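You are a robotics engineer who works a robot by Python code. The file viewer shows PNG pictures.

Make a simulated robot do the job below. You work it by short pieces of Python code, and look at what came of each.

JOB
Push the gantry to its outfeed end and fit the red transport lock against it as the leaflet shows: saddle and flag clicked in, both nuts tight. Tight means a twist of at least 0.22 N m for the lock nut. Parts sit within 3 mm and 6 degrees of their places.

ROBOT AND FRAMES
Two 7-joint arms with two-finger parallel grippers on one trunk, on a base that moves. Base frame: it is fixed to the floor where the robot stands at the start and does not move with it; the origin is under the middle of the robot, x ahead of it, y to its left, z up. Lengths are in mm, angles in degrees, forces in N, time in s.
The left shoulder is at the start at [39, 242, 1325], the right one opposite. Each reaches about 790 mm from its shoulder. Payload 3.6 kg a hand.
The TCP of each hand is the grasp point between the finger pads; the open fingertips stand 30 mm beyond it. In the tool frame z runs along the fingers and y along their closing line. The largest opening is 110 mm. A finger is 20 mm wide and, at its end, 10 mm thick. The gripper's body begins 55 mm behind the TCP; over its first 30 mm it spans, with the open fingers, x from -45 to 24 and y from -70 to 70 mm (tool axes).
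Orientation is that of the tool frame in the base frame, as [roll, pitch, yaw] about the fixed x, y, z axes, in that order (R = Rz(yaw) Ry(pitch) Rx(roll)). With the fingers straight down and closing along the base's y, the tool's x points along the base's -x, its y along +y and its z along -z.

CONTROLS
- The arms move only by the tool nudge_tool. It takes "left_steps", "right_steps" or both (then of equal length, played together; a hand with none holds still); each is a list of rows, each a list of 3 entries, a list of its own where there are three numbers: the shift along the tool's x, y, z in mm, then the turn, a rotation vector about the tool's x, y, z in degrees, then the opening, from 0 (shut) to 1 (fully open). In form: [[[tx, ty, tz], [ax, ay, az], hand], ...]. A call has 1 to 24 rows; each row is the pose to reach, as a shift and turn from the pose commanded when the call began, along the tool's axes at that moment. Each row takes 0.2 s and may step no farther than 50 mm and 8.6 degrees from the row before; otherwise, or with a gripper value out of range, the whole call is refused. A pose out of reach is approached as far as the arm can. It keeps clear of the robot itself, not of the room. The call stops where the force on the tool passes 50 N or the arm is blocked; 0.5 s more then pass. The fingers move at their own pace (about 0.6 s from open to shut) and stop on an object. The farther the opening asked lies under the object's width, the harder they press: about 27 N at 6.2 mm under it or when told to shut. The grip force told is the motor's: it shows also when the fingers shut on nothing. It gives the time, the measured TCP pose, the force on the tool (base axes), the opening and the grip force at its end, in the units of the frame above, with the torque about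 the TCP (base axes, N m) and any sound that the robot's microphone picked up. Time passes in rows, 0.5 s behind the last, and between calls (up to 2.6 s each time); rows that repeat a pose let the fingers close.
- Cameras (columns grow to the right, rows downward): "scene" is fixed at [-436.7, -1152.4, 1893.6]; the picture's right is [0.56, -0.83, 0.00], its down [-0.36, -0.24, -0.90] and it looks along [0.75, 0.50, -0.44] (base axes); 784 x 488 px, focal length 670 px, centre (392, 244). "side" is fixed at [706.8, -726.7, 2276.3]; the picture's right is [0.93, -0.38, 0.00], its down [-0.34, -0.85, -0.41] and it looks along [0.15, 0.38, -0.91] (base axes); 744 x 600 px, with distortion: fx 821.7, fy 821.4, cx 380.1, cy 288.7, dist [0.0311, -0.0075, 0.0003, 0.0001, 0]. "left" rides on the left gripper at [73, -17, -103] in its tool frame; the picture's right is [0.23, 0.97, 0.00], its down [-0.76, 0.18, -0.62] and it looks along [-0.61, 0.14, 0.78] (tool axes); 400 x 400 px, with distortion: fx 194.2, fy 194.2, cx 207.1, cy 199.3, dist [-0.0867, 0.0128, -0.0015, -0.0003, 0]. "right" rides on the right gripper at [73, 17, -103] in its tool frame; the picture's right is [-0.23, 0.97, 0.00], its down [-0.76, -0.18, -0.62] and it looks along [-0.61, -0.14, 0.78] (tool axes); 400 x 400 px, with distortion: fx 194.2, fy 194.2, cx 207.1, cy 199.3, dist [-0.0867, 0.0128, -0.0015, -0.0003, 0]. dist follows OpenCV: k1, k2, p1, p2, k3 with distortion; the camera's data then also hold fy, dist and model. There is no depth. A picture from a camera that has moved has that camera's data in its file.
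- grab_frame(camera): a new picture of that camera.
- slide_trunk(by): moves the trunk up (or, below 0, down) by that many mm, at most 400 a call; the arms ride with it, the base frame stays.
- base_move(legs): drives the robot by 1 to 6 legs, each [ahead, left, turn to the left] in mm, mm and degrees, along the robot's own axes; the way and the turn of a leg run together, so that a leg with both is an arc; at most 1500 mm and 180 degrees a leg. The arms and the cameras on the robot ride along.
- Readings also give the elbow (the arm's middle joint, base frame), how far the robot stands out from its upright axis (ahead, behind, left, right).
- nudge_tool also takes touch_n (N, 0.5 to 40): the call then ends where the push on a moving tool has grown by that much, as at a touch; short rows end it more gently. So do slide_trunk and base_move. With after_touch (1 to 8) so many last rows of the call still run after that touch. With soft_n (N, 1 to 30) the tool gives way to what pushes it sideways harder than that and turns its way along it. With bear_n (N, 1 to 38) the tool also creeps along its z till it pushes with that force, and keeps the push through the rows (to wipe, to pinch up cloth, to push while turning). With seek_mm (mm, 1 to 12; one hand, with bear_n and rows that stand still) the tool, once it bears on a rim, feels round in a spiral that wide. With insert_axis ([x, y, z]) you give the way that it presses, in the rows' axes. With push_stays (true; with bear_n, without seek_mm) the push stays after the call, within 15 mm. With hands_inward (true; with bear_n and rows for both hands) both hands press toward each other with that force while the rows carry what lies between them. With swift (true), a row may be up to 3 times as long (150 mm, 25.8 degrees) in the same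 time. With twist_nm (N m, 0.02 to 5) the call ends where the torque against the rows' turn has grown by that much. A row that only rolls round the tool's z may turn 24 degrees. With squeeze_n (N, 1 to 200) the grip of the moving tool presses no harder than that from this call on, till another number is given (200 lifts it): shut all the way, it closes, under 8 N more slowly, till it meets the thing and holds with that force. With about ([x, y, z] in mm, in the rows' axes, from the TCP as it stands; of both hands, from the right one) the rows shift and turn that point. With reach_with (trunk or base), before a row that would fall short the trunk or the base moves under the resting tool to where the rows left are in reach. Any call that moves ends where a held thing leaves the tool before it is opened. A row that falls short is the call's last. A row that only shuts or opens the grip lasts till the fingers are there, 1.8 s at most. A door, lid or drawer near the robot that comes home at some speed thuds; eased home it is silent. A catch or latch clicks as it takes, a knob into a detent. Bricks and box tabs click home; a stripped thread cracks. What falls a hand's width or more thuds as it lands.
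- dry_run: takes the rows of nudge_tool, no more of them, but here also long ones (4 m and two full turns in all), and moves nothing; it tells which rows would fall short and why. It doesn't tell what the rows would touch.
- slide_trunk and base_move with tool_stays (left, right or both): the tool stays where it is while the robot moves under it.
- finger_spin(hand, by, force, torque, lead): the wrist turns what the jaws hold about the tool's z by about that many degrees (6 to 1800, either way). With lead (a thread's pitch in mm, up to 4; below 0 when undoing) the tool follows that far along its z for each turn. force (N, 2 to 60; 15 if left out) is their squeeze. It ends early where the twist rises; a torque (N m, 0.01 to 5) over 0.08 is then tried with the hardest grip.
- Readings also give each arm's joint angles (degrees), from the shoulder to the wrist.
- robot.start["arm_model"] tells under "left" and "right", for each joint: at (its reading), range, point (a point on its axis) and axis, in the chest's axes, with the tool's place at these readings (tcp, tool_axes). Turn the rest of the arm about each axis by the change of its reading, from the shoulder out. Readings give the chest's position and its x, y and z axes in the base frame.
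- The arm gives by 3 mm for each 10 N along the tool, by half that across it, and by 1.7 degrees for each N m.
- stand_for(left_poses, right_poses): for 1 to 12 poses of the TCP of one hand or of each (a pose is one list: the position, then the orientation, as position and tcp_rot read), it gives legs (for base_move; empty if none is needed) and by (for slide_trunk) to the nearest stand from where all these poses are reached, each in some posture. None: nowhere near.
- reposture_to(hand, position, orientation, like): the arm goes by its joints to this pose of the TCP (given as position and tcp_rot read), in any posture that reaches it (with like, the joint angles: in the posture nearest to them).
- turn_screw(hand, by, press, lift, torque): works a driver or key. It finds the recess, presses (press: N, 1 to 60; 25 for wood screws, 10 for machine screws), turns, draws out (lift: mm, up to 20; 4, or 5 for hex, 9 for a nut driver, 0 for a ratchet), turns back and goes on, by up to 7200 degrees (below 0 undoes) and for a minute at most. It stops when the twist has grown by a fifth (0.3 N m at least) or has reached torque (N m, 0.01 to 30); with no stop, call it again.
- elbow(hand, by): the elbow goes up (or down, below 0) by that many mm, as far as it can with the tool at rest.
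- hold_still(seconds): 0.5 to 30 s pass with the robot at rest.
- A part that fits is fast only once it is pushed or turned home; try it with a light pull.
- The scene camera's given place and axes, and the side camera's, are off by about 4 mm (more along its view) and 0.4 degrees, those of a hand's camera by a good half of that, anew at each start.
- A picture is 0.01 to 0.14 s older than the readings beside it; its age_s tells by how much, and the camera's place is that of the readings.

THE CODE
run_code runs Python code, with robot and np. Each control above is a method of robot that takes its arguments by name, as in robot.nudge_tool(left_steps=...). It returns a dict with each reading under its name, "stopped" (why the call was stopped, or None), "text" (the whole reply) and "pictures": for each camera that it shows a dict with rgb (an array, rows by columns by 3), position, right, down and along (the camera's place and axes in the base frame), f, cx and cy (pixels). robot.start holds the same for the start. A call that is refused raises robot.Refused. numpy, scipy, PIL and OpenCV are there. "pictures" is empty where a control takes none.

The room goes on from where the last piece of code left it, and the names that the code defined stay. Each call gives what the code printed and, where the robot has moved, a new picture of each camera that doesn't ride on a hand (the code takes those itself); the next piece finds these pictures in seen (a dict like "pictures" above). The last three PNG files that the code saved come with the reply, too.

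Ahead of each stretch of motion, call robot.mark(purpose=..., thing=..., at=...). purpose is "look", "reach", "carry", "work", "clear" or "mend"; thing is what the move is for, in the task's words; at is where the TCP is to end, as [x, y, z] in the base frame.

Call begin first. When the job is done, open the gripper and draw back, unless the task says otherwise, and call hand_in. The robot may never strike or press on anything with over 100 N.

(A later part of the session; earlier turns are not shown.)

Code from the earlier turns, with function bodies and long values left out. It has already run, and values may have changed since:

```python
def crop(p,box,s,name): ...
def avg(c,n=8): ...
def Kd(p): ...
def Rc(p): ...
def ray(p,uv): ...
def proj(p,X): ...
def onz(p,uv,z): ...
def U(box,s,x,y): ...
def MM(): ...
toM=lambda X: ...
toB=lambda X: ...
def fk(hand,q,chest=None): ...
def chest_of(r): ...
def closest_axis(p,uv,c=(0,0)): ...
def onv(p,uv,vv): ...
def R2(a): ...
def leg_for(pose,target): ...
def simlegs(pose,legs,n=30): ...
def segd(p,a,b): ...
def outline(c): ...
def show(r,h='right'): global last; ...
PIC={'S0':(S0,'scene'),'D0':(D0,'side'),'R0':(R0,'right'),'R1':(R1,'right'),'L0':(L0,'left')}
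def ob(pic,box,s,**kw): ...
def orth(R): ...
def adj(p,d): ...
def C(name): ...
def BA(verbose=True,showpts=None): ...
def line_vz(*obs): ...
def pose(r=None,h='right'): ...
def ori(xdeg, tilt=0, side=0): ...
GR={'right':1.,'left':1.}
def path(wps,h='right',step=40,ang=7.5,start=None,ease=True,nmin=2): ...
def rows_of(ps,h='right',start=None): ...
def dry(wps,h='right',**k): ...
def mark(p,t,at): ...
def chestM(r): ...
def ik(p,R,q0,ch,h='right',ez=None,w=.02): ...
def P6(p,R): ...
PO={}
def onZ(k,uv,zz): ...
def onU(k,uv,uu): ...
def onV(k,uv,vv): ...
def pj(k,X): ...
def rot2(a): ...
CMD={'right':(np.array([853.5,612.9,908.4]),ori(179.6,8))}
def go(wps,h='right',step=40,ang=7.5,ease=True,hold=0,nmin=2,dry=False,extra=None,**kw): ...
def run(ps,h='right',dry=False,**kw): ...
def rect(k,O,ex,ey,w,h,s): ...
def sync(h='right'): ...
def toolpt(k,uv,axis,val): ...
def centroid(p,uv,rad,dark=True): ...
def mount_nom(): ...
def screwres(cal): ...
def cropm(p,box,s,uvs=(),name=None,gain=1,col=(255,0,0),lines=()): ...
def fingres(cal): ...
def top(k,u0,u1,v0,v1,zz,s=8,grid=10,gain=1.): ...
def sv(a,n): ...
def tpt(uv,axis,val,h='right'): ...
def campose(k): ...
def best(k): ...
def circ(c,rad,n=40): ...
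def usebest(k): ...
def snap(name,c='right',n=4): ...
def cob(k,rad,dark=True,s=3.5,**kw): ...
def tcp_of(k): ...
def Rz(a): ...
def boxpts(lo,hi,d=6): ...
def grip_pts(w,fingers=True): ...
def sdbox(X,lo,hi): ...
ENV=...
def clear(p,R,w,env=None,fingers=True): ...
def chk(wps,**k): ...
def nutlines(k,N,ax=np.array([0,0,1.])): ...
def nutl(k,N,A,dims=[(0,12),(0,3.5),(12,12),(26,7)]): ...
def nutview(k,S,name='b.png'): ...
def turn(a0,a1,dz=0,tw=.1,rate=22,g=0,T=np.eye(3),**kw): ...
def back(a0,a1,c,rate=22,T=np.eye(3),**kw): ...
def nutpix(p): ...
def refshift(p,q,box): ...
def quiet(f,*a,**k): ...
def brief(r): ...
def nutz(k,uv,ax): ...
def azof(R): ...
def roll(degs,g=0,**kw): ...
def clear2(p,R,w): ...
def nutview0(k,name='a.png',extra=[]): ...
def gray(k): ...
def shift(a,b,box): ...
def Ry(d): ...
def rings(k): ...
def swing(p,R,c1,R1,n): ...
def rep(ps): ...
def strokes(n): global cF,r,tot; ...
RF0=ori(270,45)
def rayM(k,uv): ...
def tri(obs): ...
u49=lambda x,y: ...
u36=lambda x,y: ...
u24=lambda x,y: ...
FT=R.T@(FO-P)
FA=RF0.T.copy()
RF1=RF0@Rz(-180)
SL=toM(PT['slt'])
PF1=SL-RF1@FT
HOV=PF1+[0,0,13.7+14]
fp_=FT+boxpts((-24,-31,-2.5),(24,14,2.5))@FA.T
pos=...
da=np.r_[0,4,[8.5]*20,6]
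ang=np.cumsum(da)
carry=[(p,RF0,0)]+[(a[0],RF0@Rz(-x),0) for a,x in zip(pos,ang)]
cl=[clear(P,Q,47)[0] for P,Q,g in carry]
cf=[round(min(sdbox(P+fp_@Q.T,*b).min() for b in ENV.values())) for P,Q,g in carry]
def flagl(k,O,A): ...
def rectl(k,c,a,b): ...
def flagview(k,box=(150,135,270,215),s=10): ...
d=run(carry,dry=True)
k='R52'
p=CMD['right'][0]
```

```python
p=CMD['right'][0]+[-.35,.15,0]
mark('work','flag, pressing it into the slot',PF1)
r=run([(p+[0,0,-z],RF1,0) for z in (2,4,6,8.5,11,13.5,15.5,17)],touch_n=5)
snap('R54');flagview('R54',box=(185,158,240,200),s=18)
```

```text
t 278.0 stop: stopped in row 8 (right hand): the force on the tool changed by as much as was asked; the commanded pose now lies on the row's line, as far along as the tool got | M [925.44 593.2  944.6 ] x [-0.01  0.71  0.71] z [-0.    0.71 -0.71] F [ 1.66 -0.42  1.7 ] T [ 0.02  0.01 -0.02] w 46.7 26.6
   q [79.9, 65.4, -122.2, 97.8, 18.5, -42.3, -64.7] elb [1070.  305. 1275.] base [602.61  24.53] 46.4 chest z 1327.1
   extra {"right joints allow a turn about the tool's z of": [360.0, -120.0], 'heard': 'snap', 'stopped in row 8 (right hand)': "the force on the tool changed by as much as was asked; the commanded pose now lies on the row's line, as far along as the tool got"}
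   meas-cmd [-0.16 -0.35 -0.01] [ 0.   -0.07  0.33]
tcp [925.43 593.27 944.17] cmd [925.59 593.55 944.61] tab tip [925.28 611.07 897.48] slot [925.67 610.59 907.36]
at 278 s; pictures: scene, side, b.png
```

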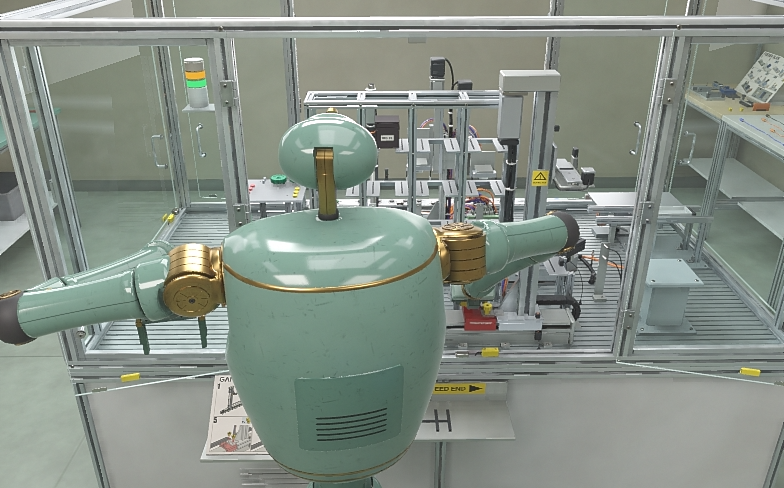

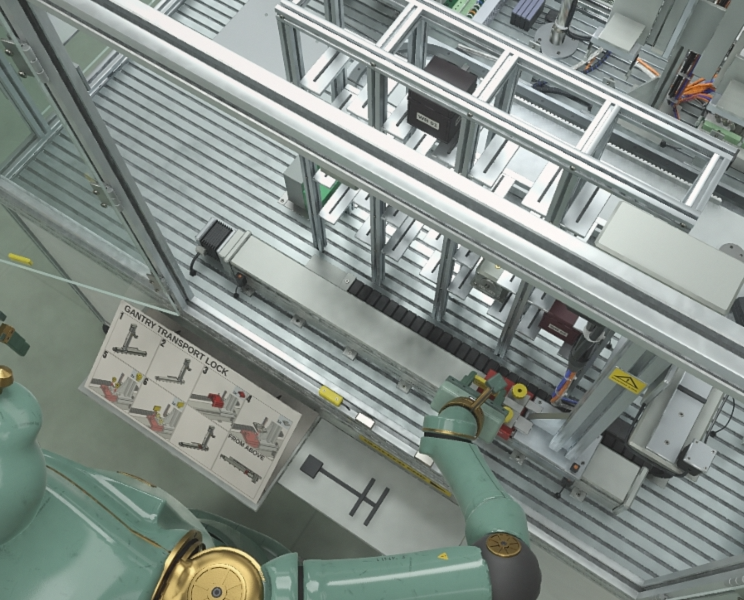

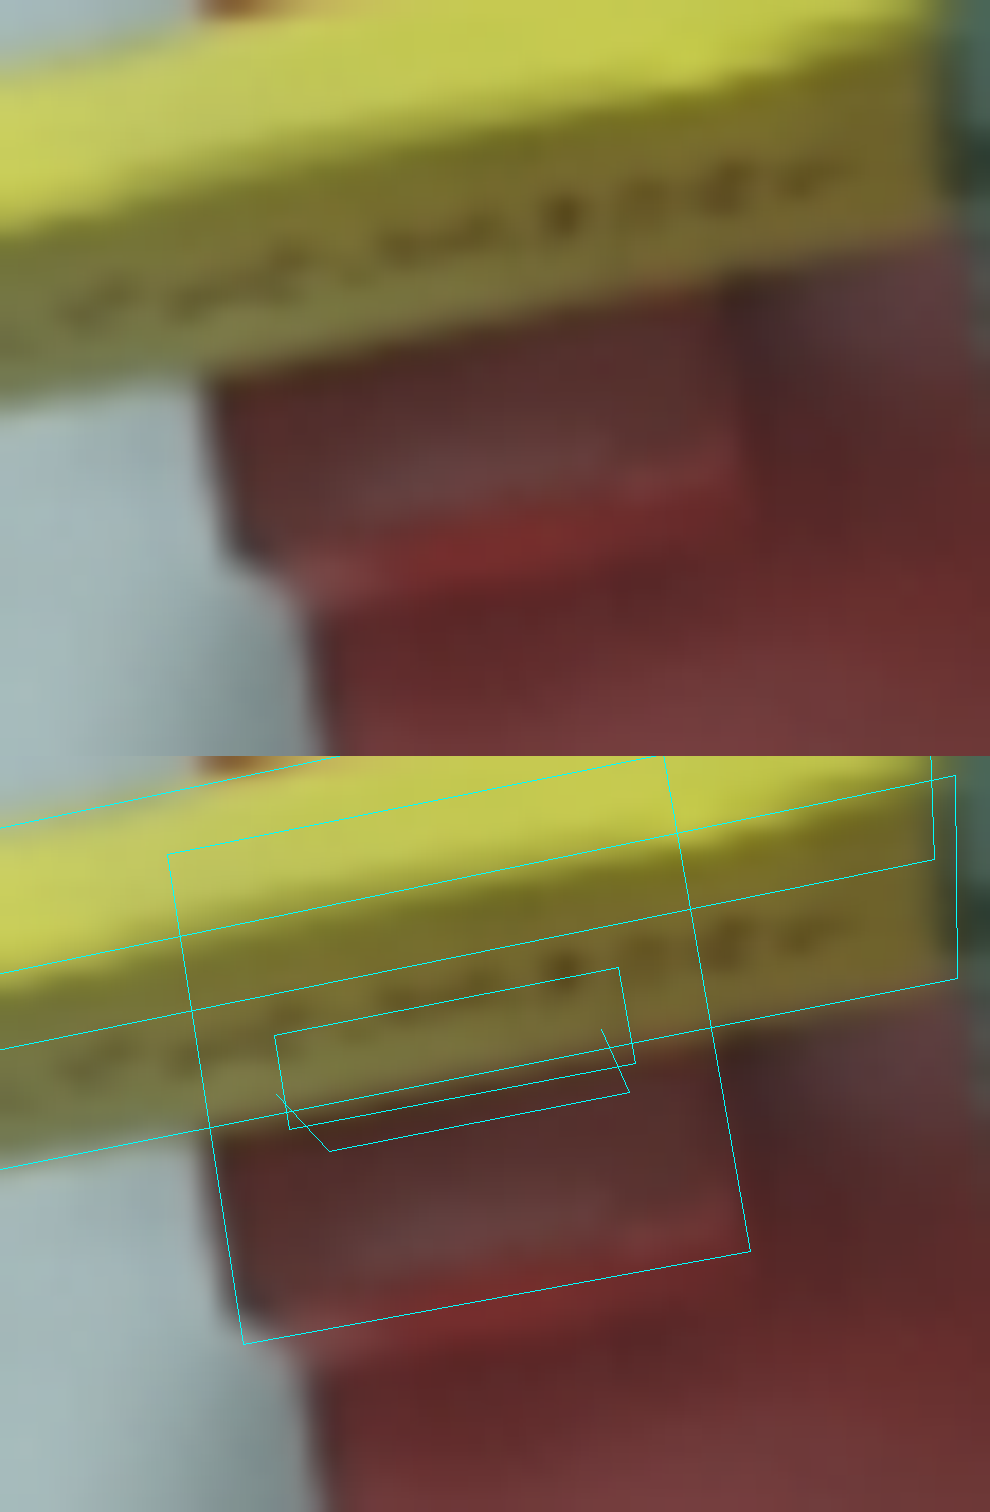

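```python
p=CMD['right'][0]+[.3,0,0]
r=run([(p+[0,0,-z],RF1,0) for z in (1,2,3,4,5,6,7)],touch_n=10)
snap('R55');print(PO['R55'][0])
p=CMD['right'][0]
mark('work','flag, light pull to check it',p+[0,0,2])
r=run([(p+[0,0,z],RF1,0) for z in (1,2,2.7,3.4,4,4.6)],touch_n=max(0,r['right_contact_force'][2])+4)
snap('R56');flagview('R56',box=(185,158,240,200),s=18)
```

```text
t 279.9 stop: stopped in row 7 (right hand): the force on the tool changed by as much as was asked; the commanded pose now lies on the row's line, as far along as the tool got | M [925.35 593.26 944.6 ] x [-0.    0.7   0.71] z [-0.    0.71 -0.7 ] F [0.97 0.17 0.2 ] T [ 0.1   0.09 -0.06] w 46.7 26.9
   q [79.6, 65.5, -121.9, 97.7, 18.1, -42.4, -64.4] elb [1070.  305. 1275.] base [602.61  24.53] 46.4 chest z 1327.1
   extra {"right joints allow a turn about the tool's z of": [360.0, -120.0], 'stopped in row 7 (right hand)': "the force on the tool changed by as much as was asked; the commanded pose now lies on the row's line, as far along as the tool got"}
   meas-cmd [-0.24 -0.29 -0.01] [ 0.2  -0.07  0.23]
[925.56 593.11 943.53]
t 281.2 stop: stopped in row 4 (right hand): the force on the tool changed by as much as was asked; the commanded pose now lies on the row's line, as far along as the tool got | M [925.49 593.28 944.6 ] x [-0.    0.71  0.71] z [-0.01  0.71 -0.71] F [-0.14 -2.47 -2.6 ] T [ 0.07  0.03 -0.01] w 46.7 27.1
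   q [79.6, 65.6, -121.9, 97.8, 18.2, -42.4, -64.5] elb [1070.  305. 1275.] base [602.61  24.53] 46.3 chest z 1327.1
   extra {"right joints allow a turn about the tool's z of": [360.0, -120.0], 'stopped in row 4 (right hand)': "the force on the tool changed by as much as was asked; the commanded pose now lies on the row's line, as far along as the tool got"}
   meas-cmd [-0.1  -0.27 -0.01] [-0.    0.07  0.37]
tcp [925.64 593.16 943.52] cmd [925.59 593.55 944.61] tab tip [925.45 610.98 896.85] slot [925.67 610.59 907.36]
at 281 s; pictures: scene, side, b.png
```

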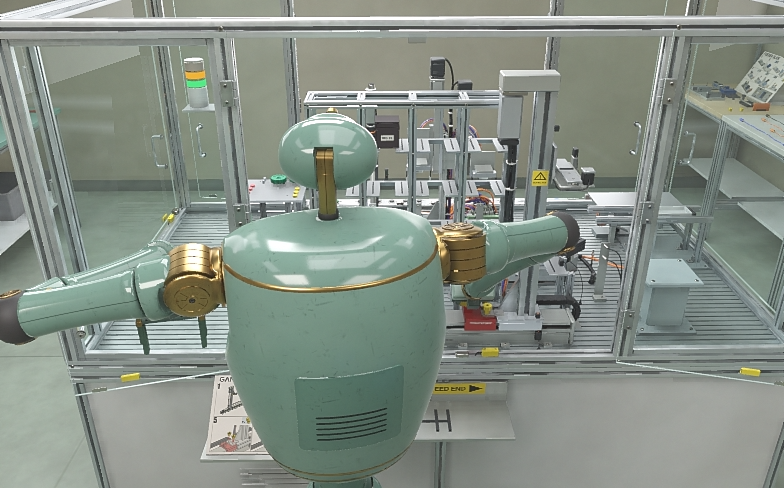

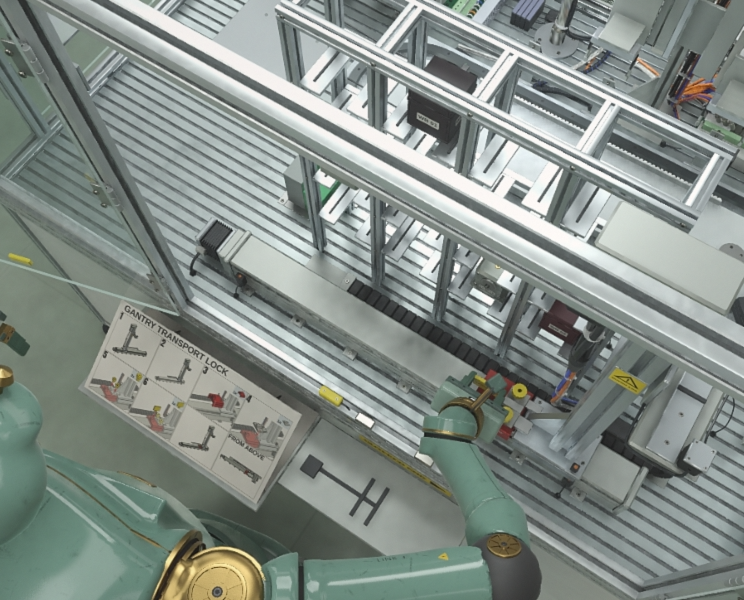

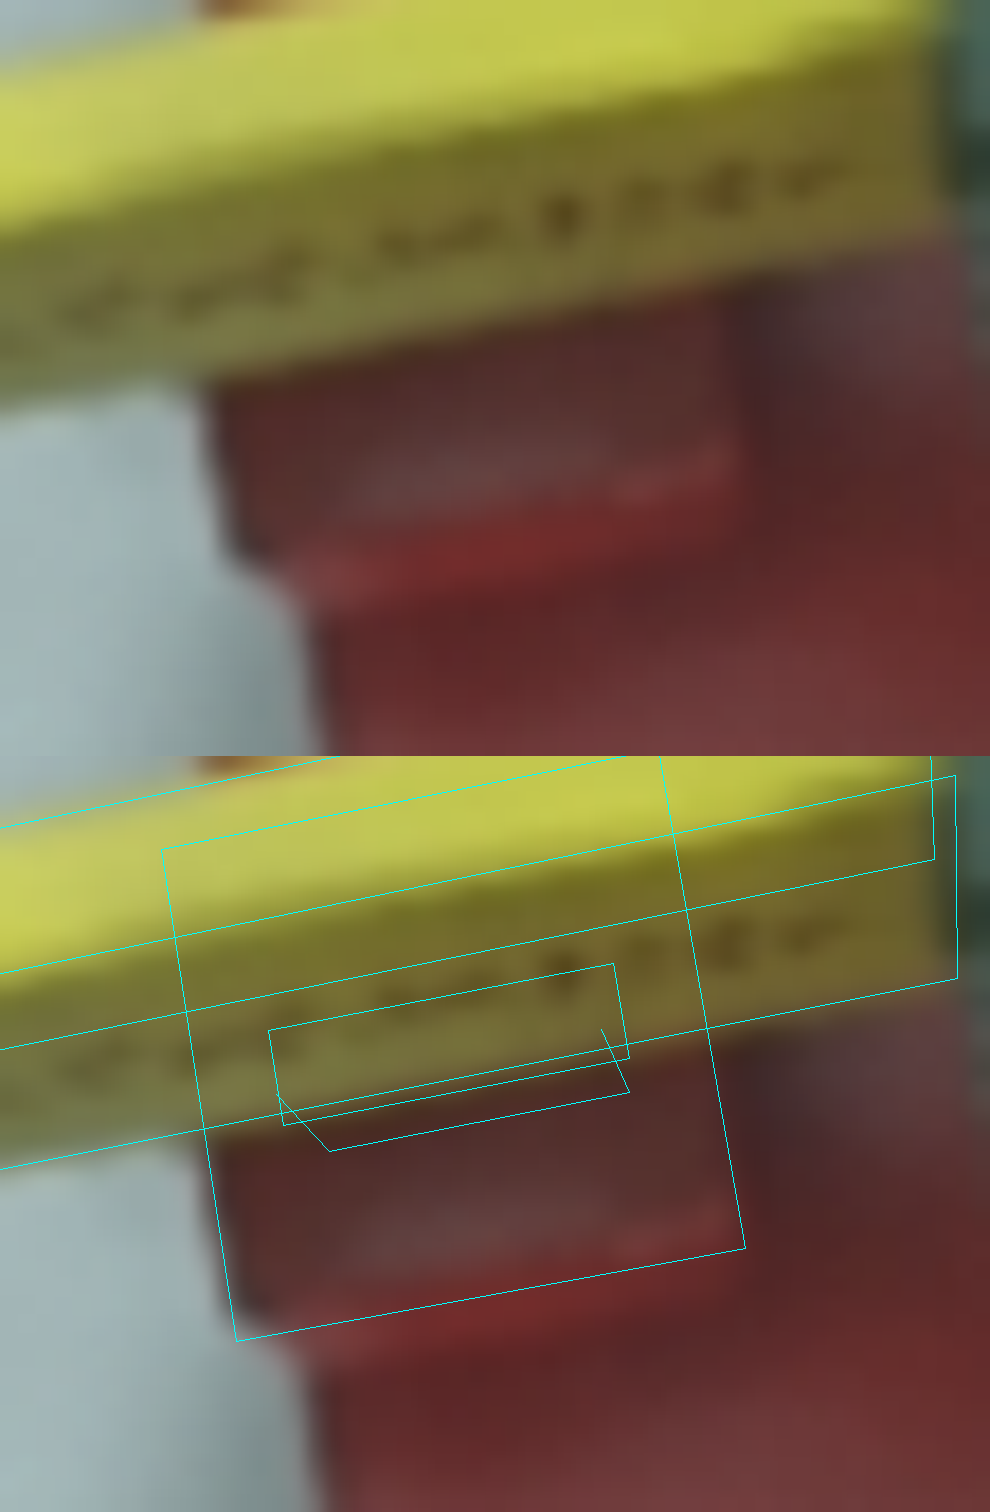

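```python
p=CMD['right'][0];END=np.array([905,440,1075.])
GR['right']=58/110
ps=[(p,RF1,58/110)]+path([(p-RF1[:,2]*35,RF1,58/110),(END,RF1,.9)],start=(p,RF1),step=35)
d=run(ps,dry=True);assert 'every row' in d['text']
mark('clear','flag and transport lock',END)
r=run(ps)
snap('R57');snap('S57','scene');snap('D57','side')
sv(cropm(PIC['R57'][0],(150,50,310,170),9,gain=1.15),'a.png')
sv(np.hstack([cropm(PIC['S57'][0],(445,275,565,355),8),cropm(PIC['D57'][0],(455,360,575,440),8)]),'b.png')
```

```text
8 rows: right hand would fall short: row 8 (row 8: joint 4 at its end (1 is at the shoulder); short by 4.0 mm and 0.0 degrees; the last pose is in reach with the trunk moved by 50.0 mm; with reach_with the robot looks for a place from which the rows are in reach)
Traceback (most recent call last):
  File "code107", line 4, in <module>
    d=run(ps,dry=True);assert 'every row' in d['text']
                              ^^^^^^^^^^^^^^^^^^^^^^^^
AssertionError
at 281 s; pictures: scene, side
```

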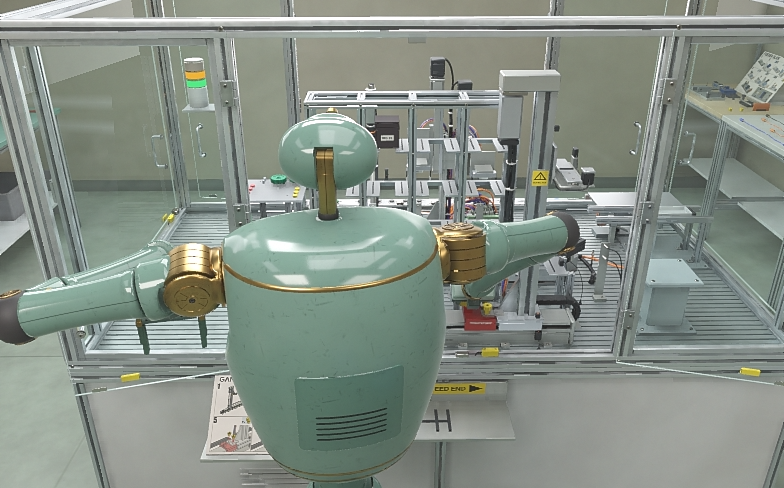

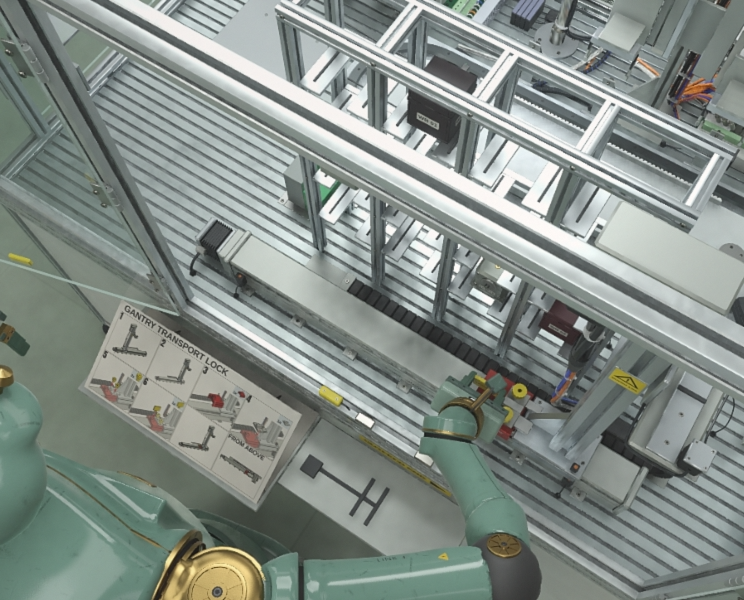

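```python
END=np.array([925,440,1010.])
ps=[(p,RF1,58/110)]+path([(p-RF1[:,2]*35,RF1,58/110),(END,RF1,.9)],start=(p,RF1),step=35)
print(min(clear(P,Q,g*110) for P,Q,g in ps))
d=run(ps,dry=True);assert 'every row' in d['text']
mark('clear','flag and transport lock',END)
r=run(ps)
snap('R57');snap('S57','scene');snap('D57','side')
sv(cropm(PIC['R57'][0],(110,0,290,130),8,gain=1.15),'a.png')
sv(np.hstack([cropm(PIC['S57'][0],(445,275,565,355),8),cropm(PIC['D57'][0],(455,360,575,440),8)]),'b.png')
```

```text
(np.float64(101.8), 'yelR')
7 rows: every row is in reach
t 283.6 stop: None | M [ 925.43  440.43 1008.9 ] x [-0.01  0.7   0.71] z [ 0.    0.71 -0.7 ] F [-0.53 -0.24  0.4 ] T [ 0.   -0.01  0.  ] w 98.7 0.1
   q [79.0, 90.4, -122.7, 135.1, 15.2, -62.1, -64.3] elb [1134.  190. 1304.] base [602.61  24.53] 46.4 chest z 1327.1
   extra {"right joints allow a turn about the tool's z of": [230.0, -100.0]}
   meas-cmd [ 0.43  0.43 -1.1 ] [ 0.2  -0.21  0.19]
at 284 s; pictures: scene, side, a.png, b.png
```

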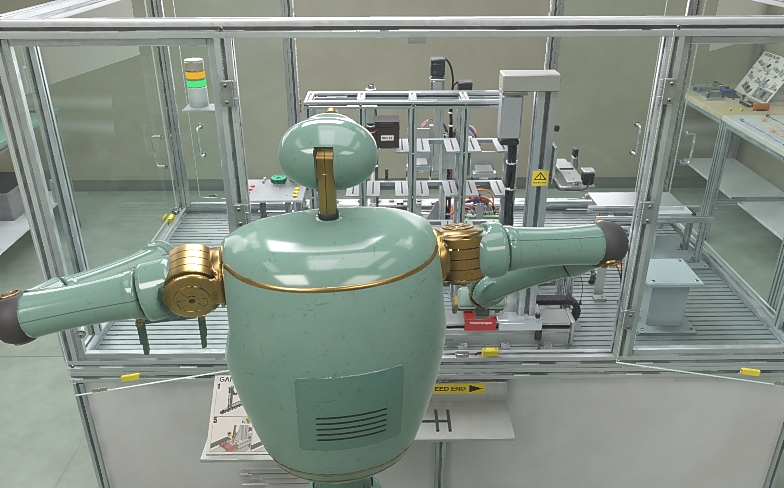

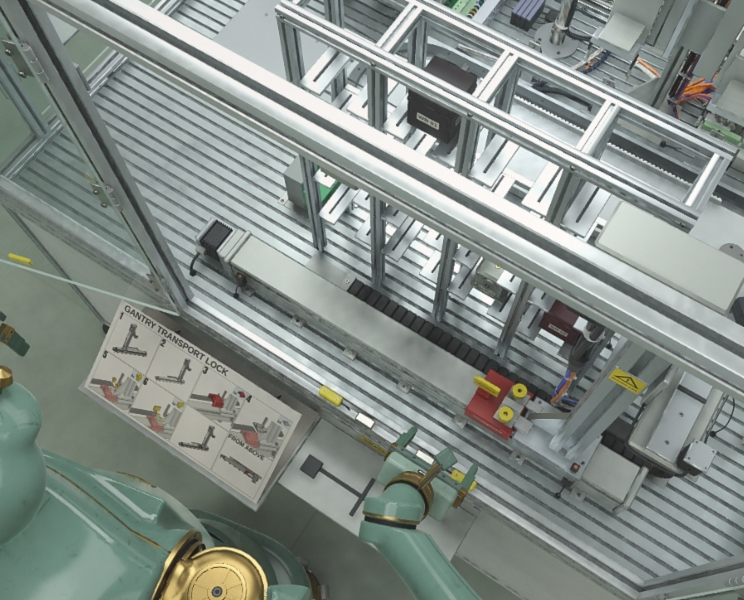

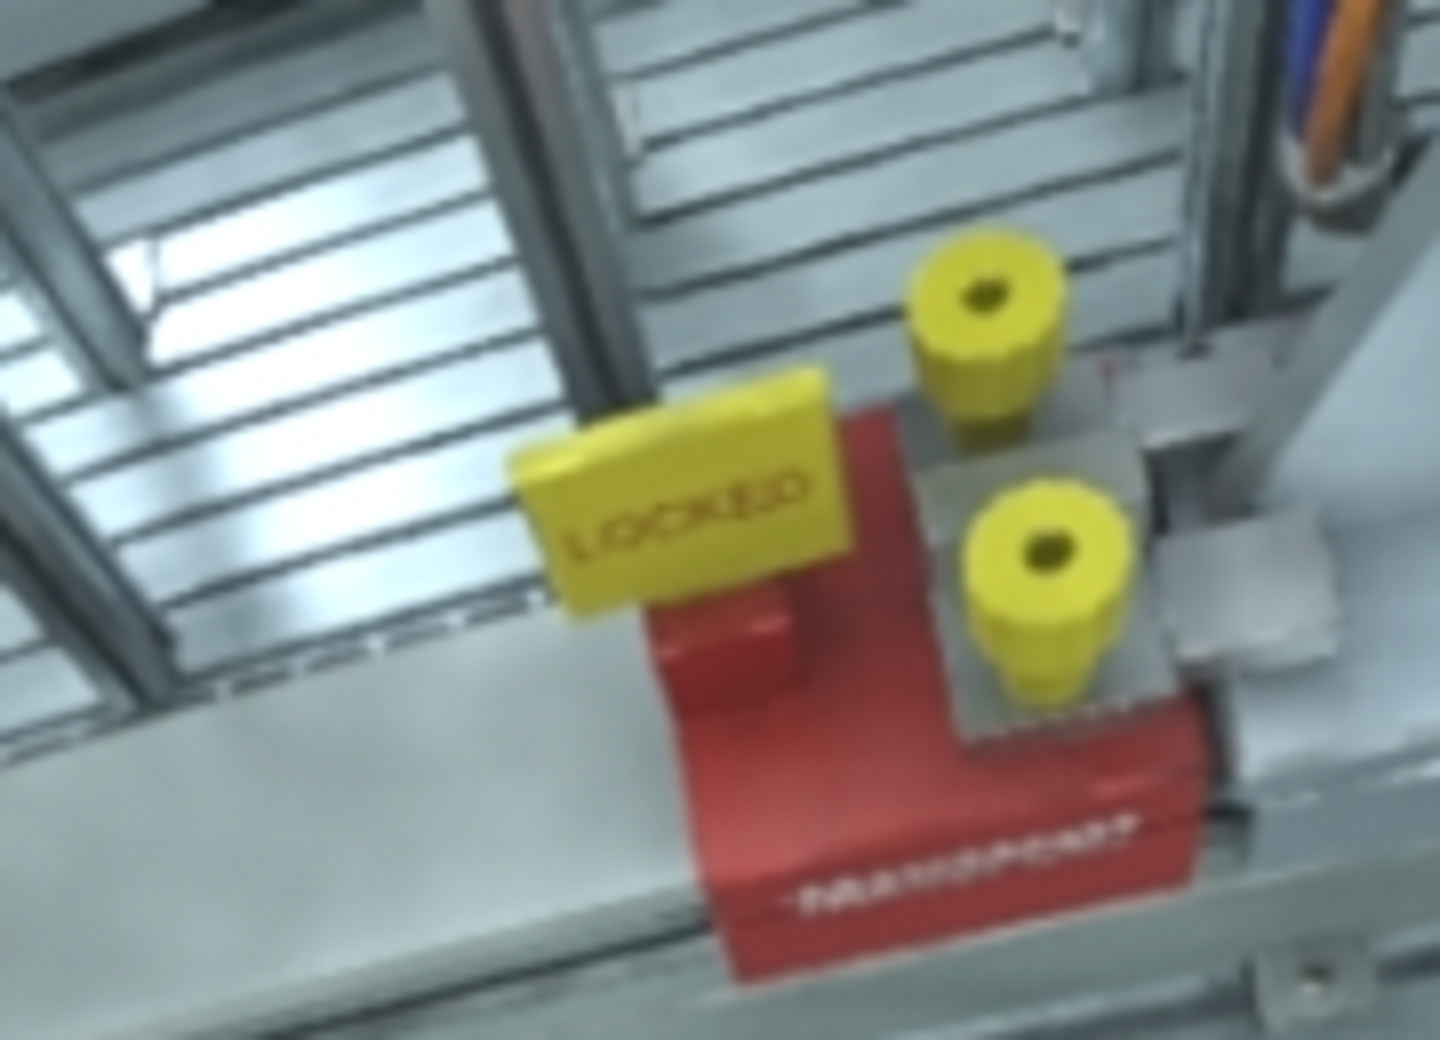

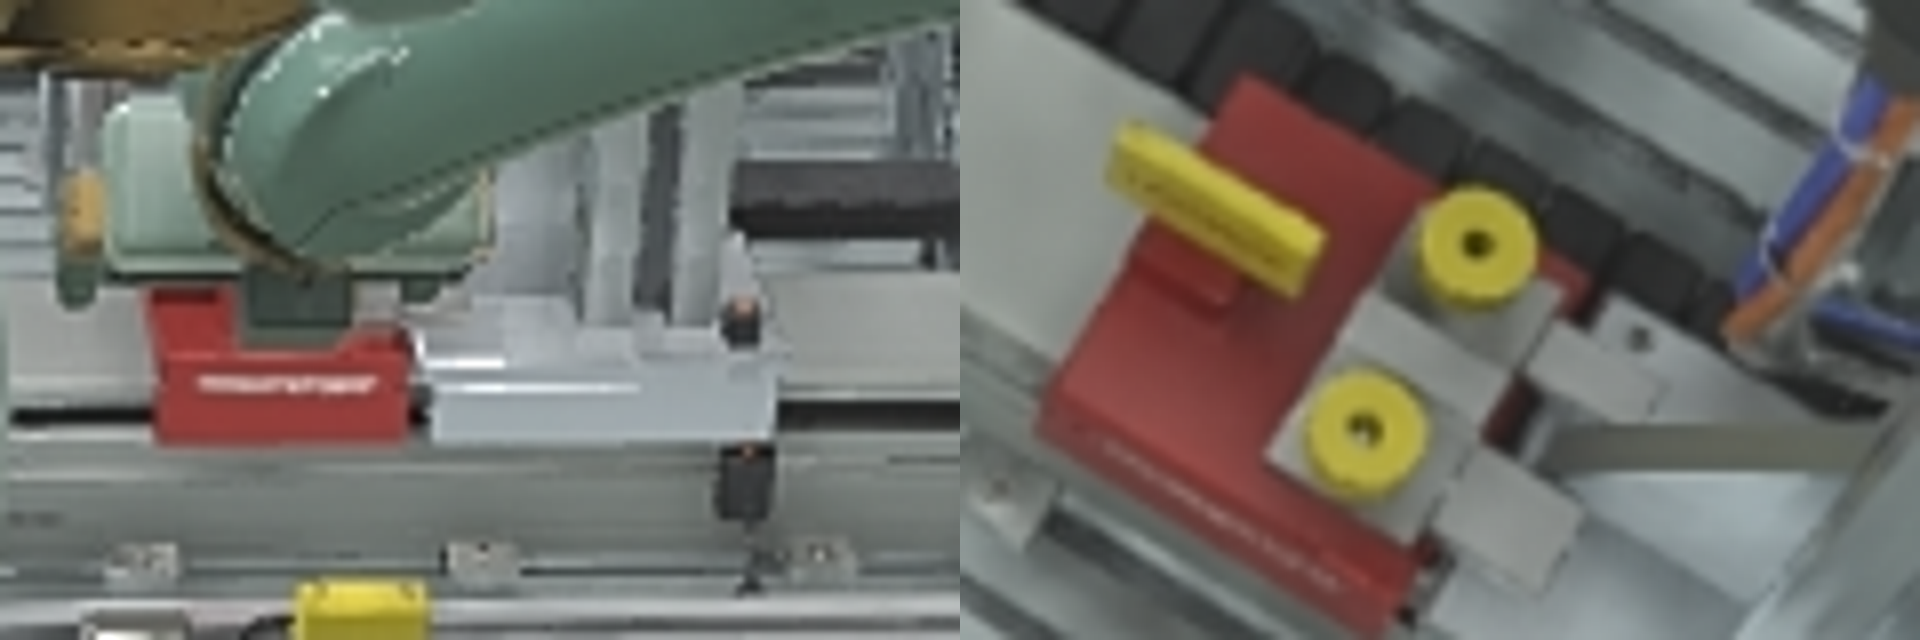

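```python
for k in ('D1','D2','D3','D4','D5'):
    try: print(k,shift(k,'D57',(606,362,646,398)),shift(k,'D57',(566,455,592,478)))
    except Exception as e: print(k,'n/a')
u57=lambda x,y:np.array([110+x/8-.5,y/8-.5]);d57=lambda x,y:np.array([455+(x-960)/8-.5,360+y/8-.5])
print('near',onV('R57',u57(1048,551),586.8),'far',onV('R57',u57(986,294),634.8))
print('flag',[onV('R57',u57(*a),608.2).round(1) for a in ((516,484),(830,393),(853,548),(572,621))])
```

```text
D1 (0.9937883067373335, array([-0.01, -0.01], dtype=float32)) (0.995820267477035, array([0.03, 0.01], dtype=float32))
D2 (0.9918626742979983, array([-0.04, -0.02], dtype=float32)) (0.988748450559823, array([ 0.09, -0.05], dtype=float32))
D3 (0.9989035785137407, array([0.02, 0.02], dtype=float32)) (0.9995887113750315, array([-0.,  0.], dtype=float32))
D4 (0.9921491279446824, array([-0.01, -0.03], dtype=float32)) (0.985089251629404, array([ 0.07, -0.03], dtype=float32))
D5 (0.9912185709635815, array([-0.03, -0.02], dtype=float32)) (0.9886215859495604, array([ 0.09, -0.03], dtype=float32))
near [976.75 586.8  925.57] far [976.75 634.8  924.92]
flag [array([903.2, 608.2, 939.7]), array([949.9, 608.2, 940.6]), array([949.8, 608.2, 910.6]), array([903.2, 608.2, 910.6])]
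at 284 s; pictures: none, as the robot has not moved
```

Request:
hand_in()

```text
Handed in.
```

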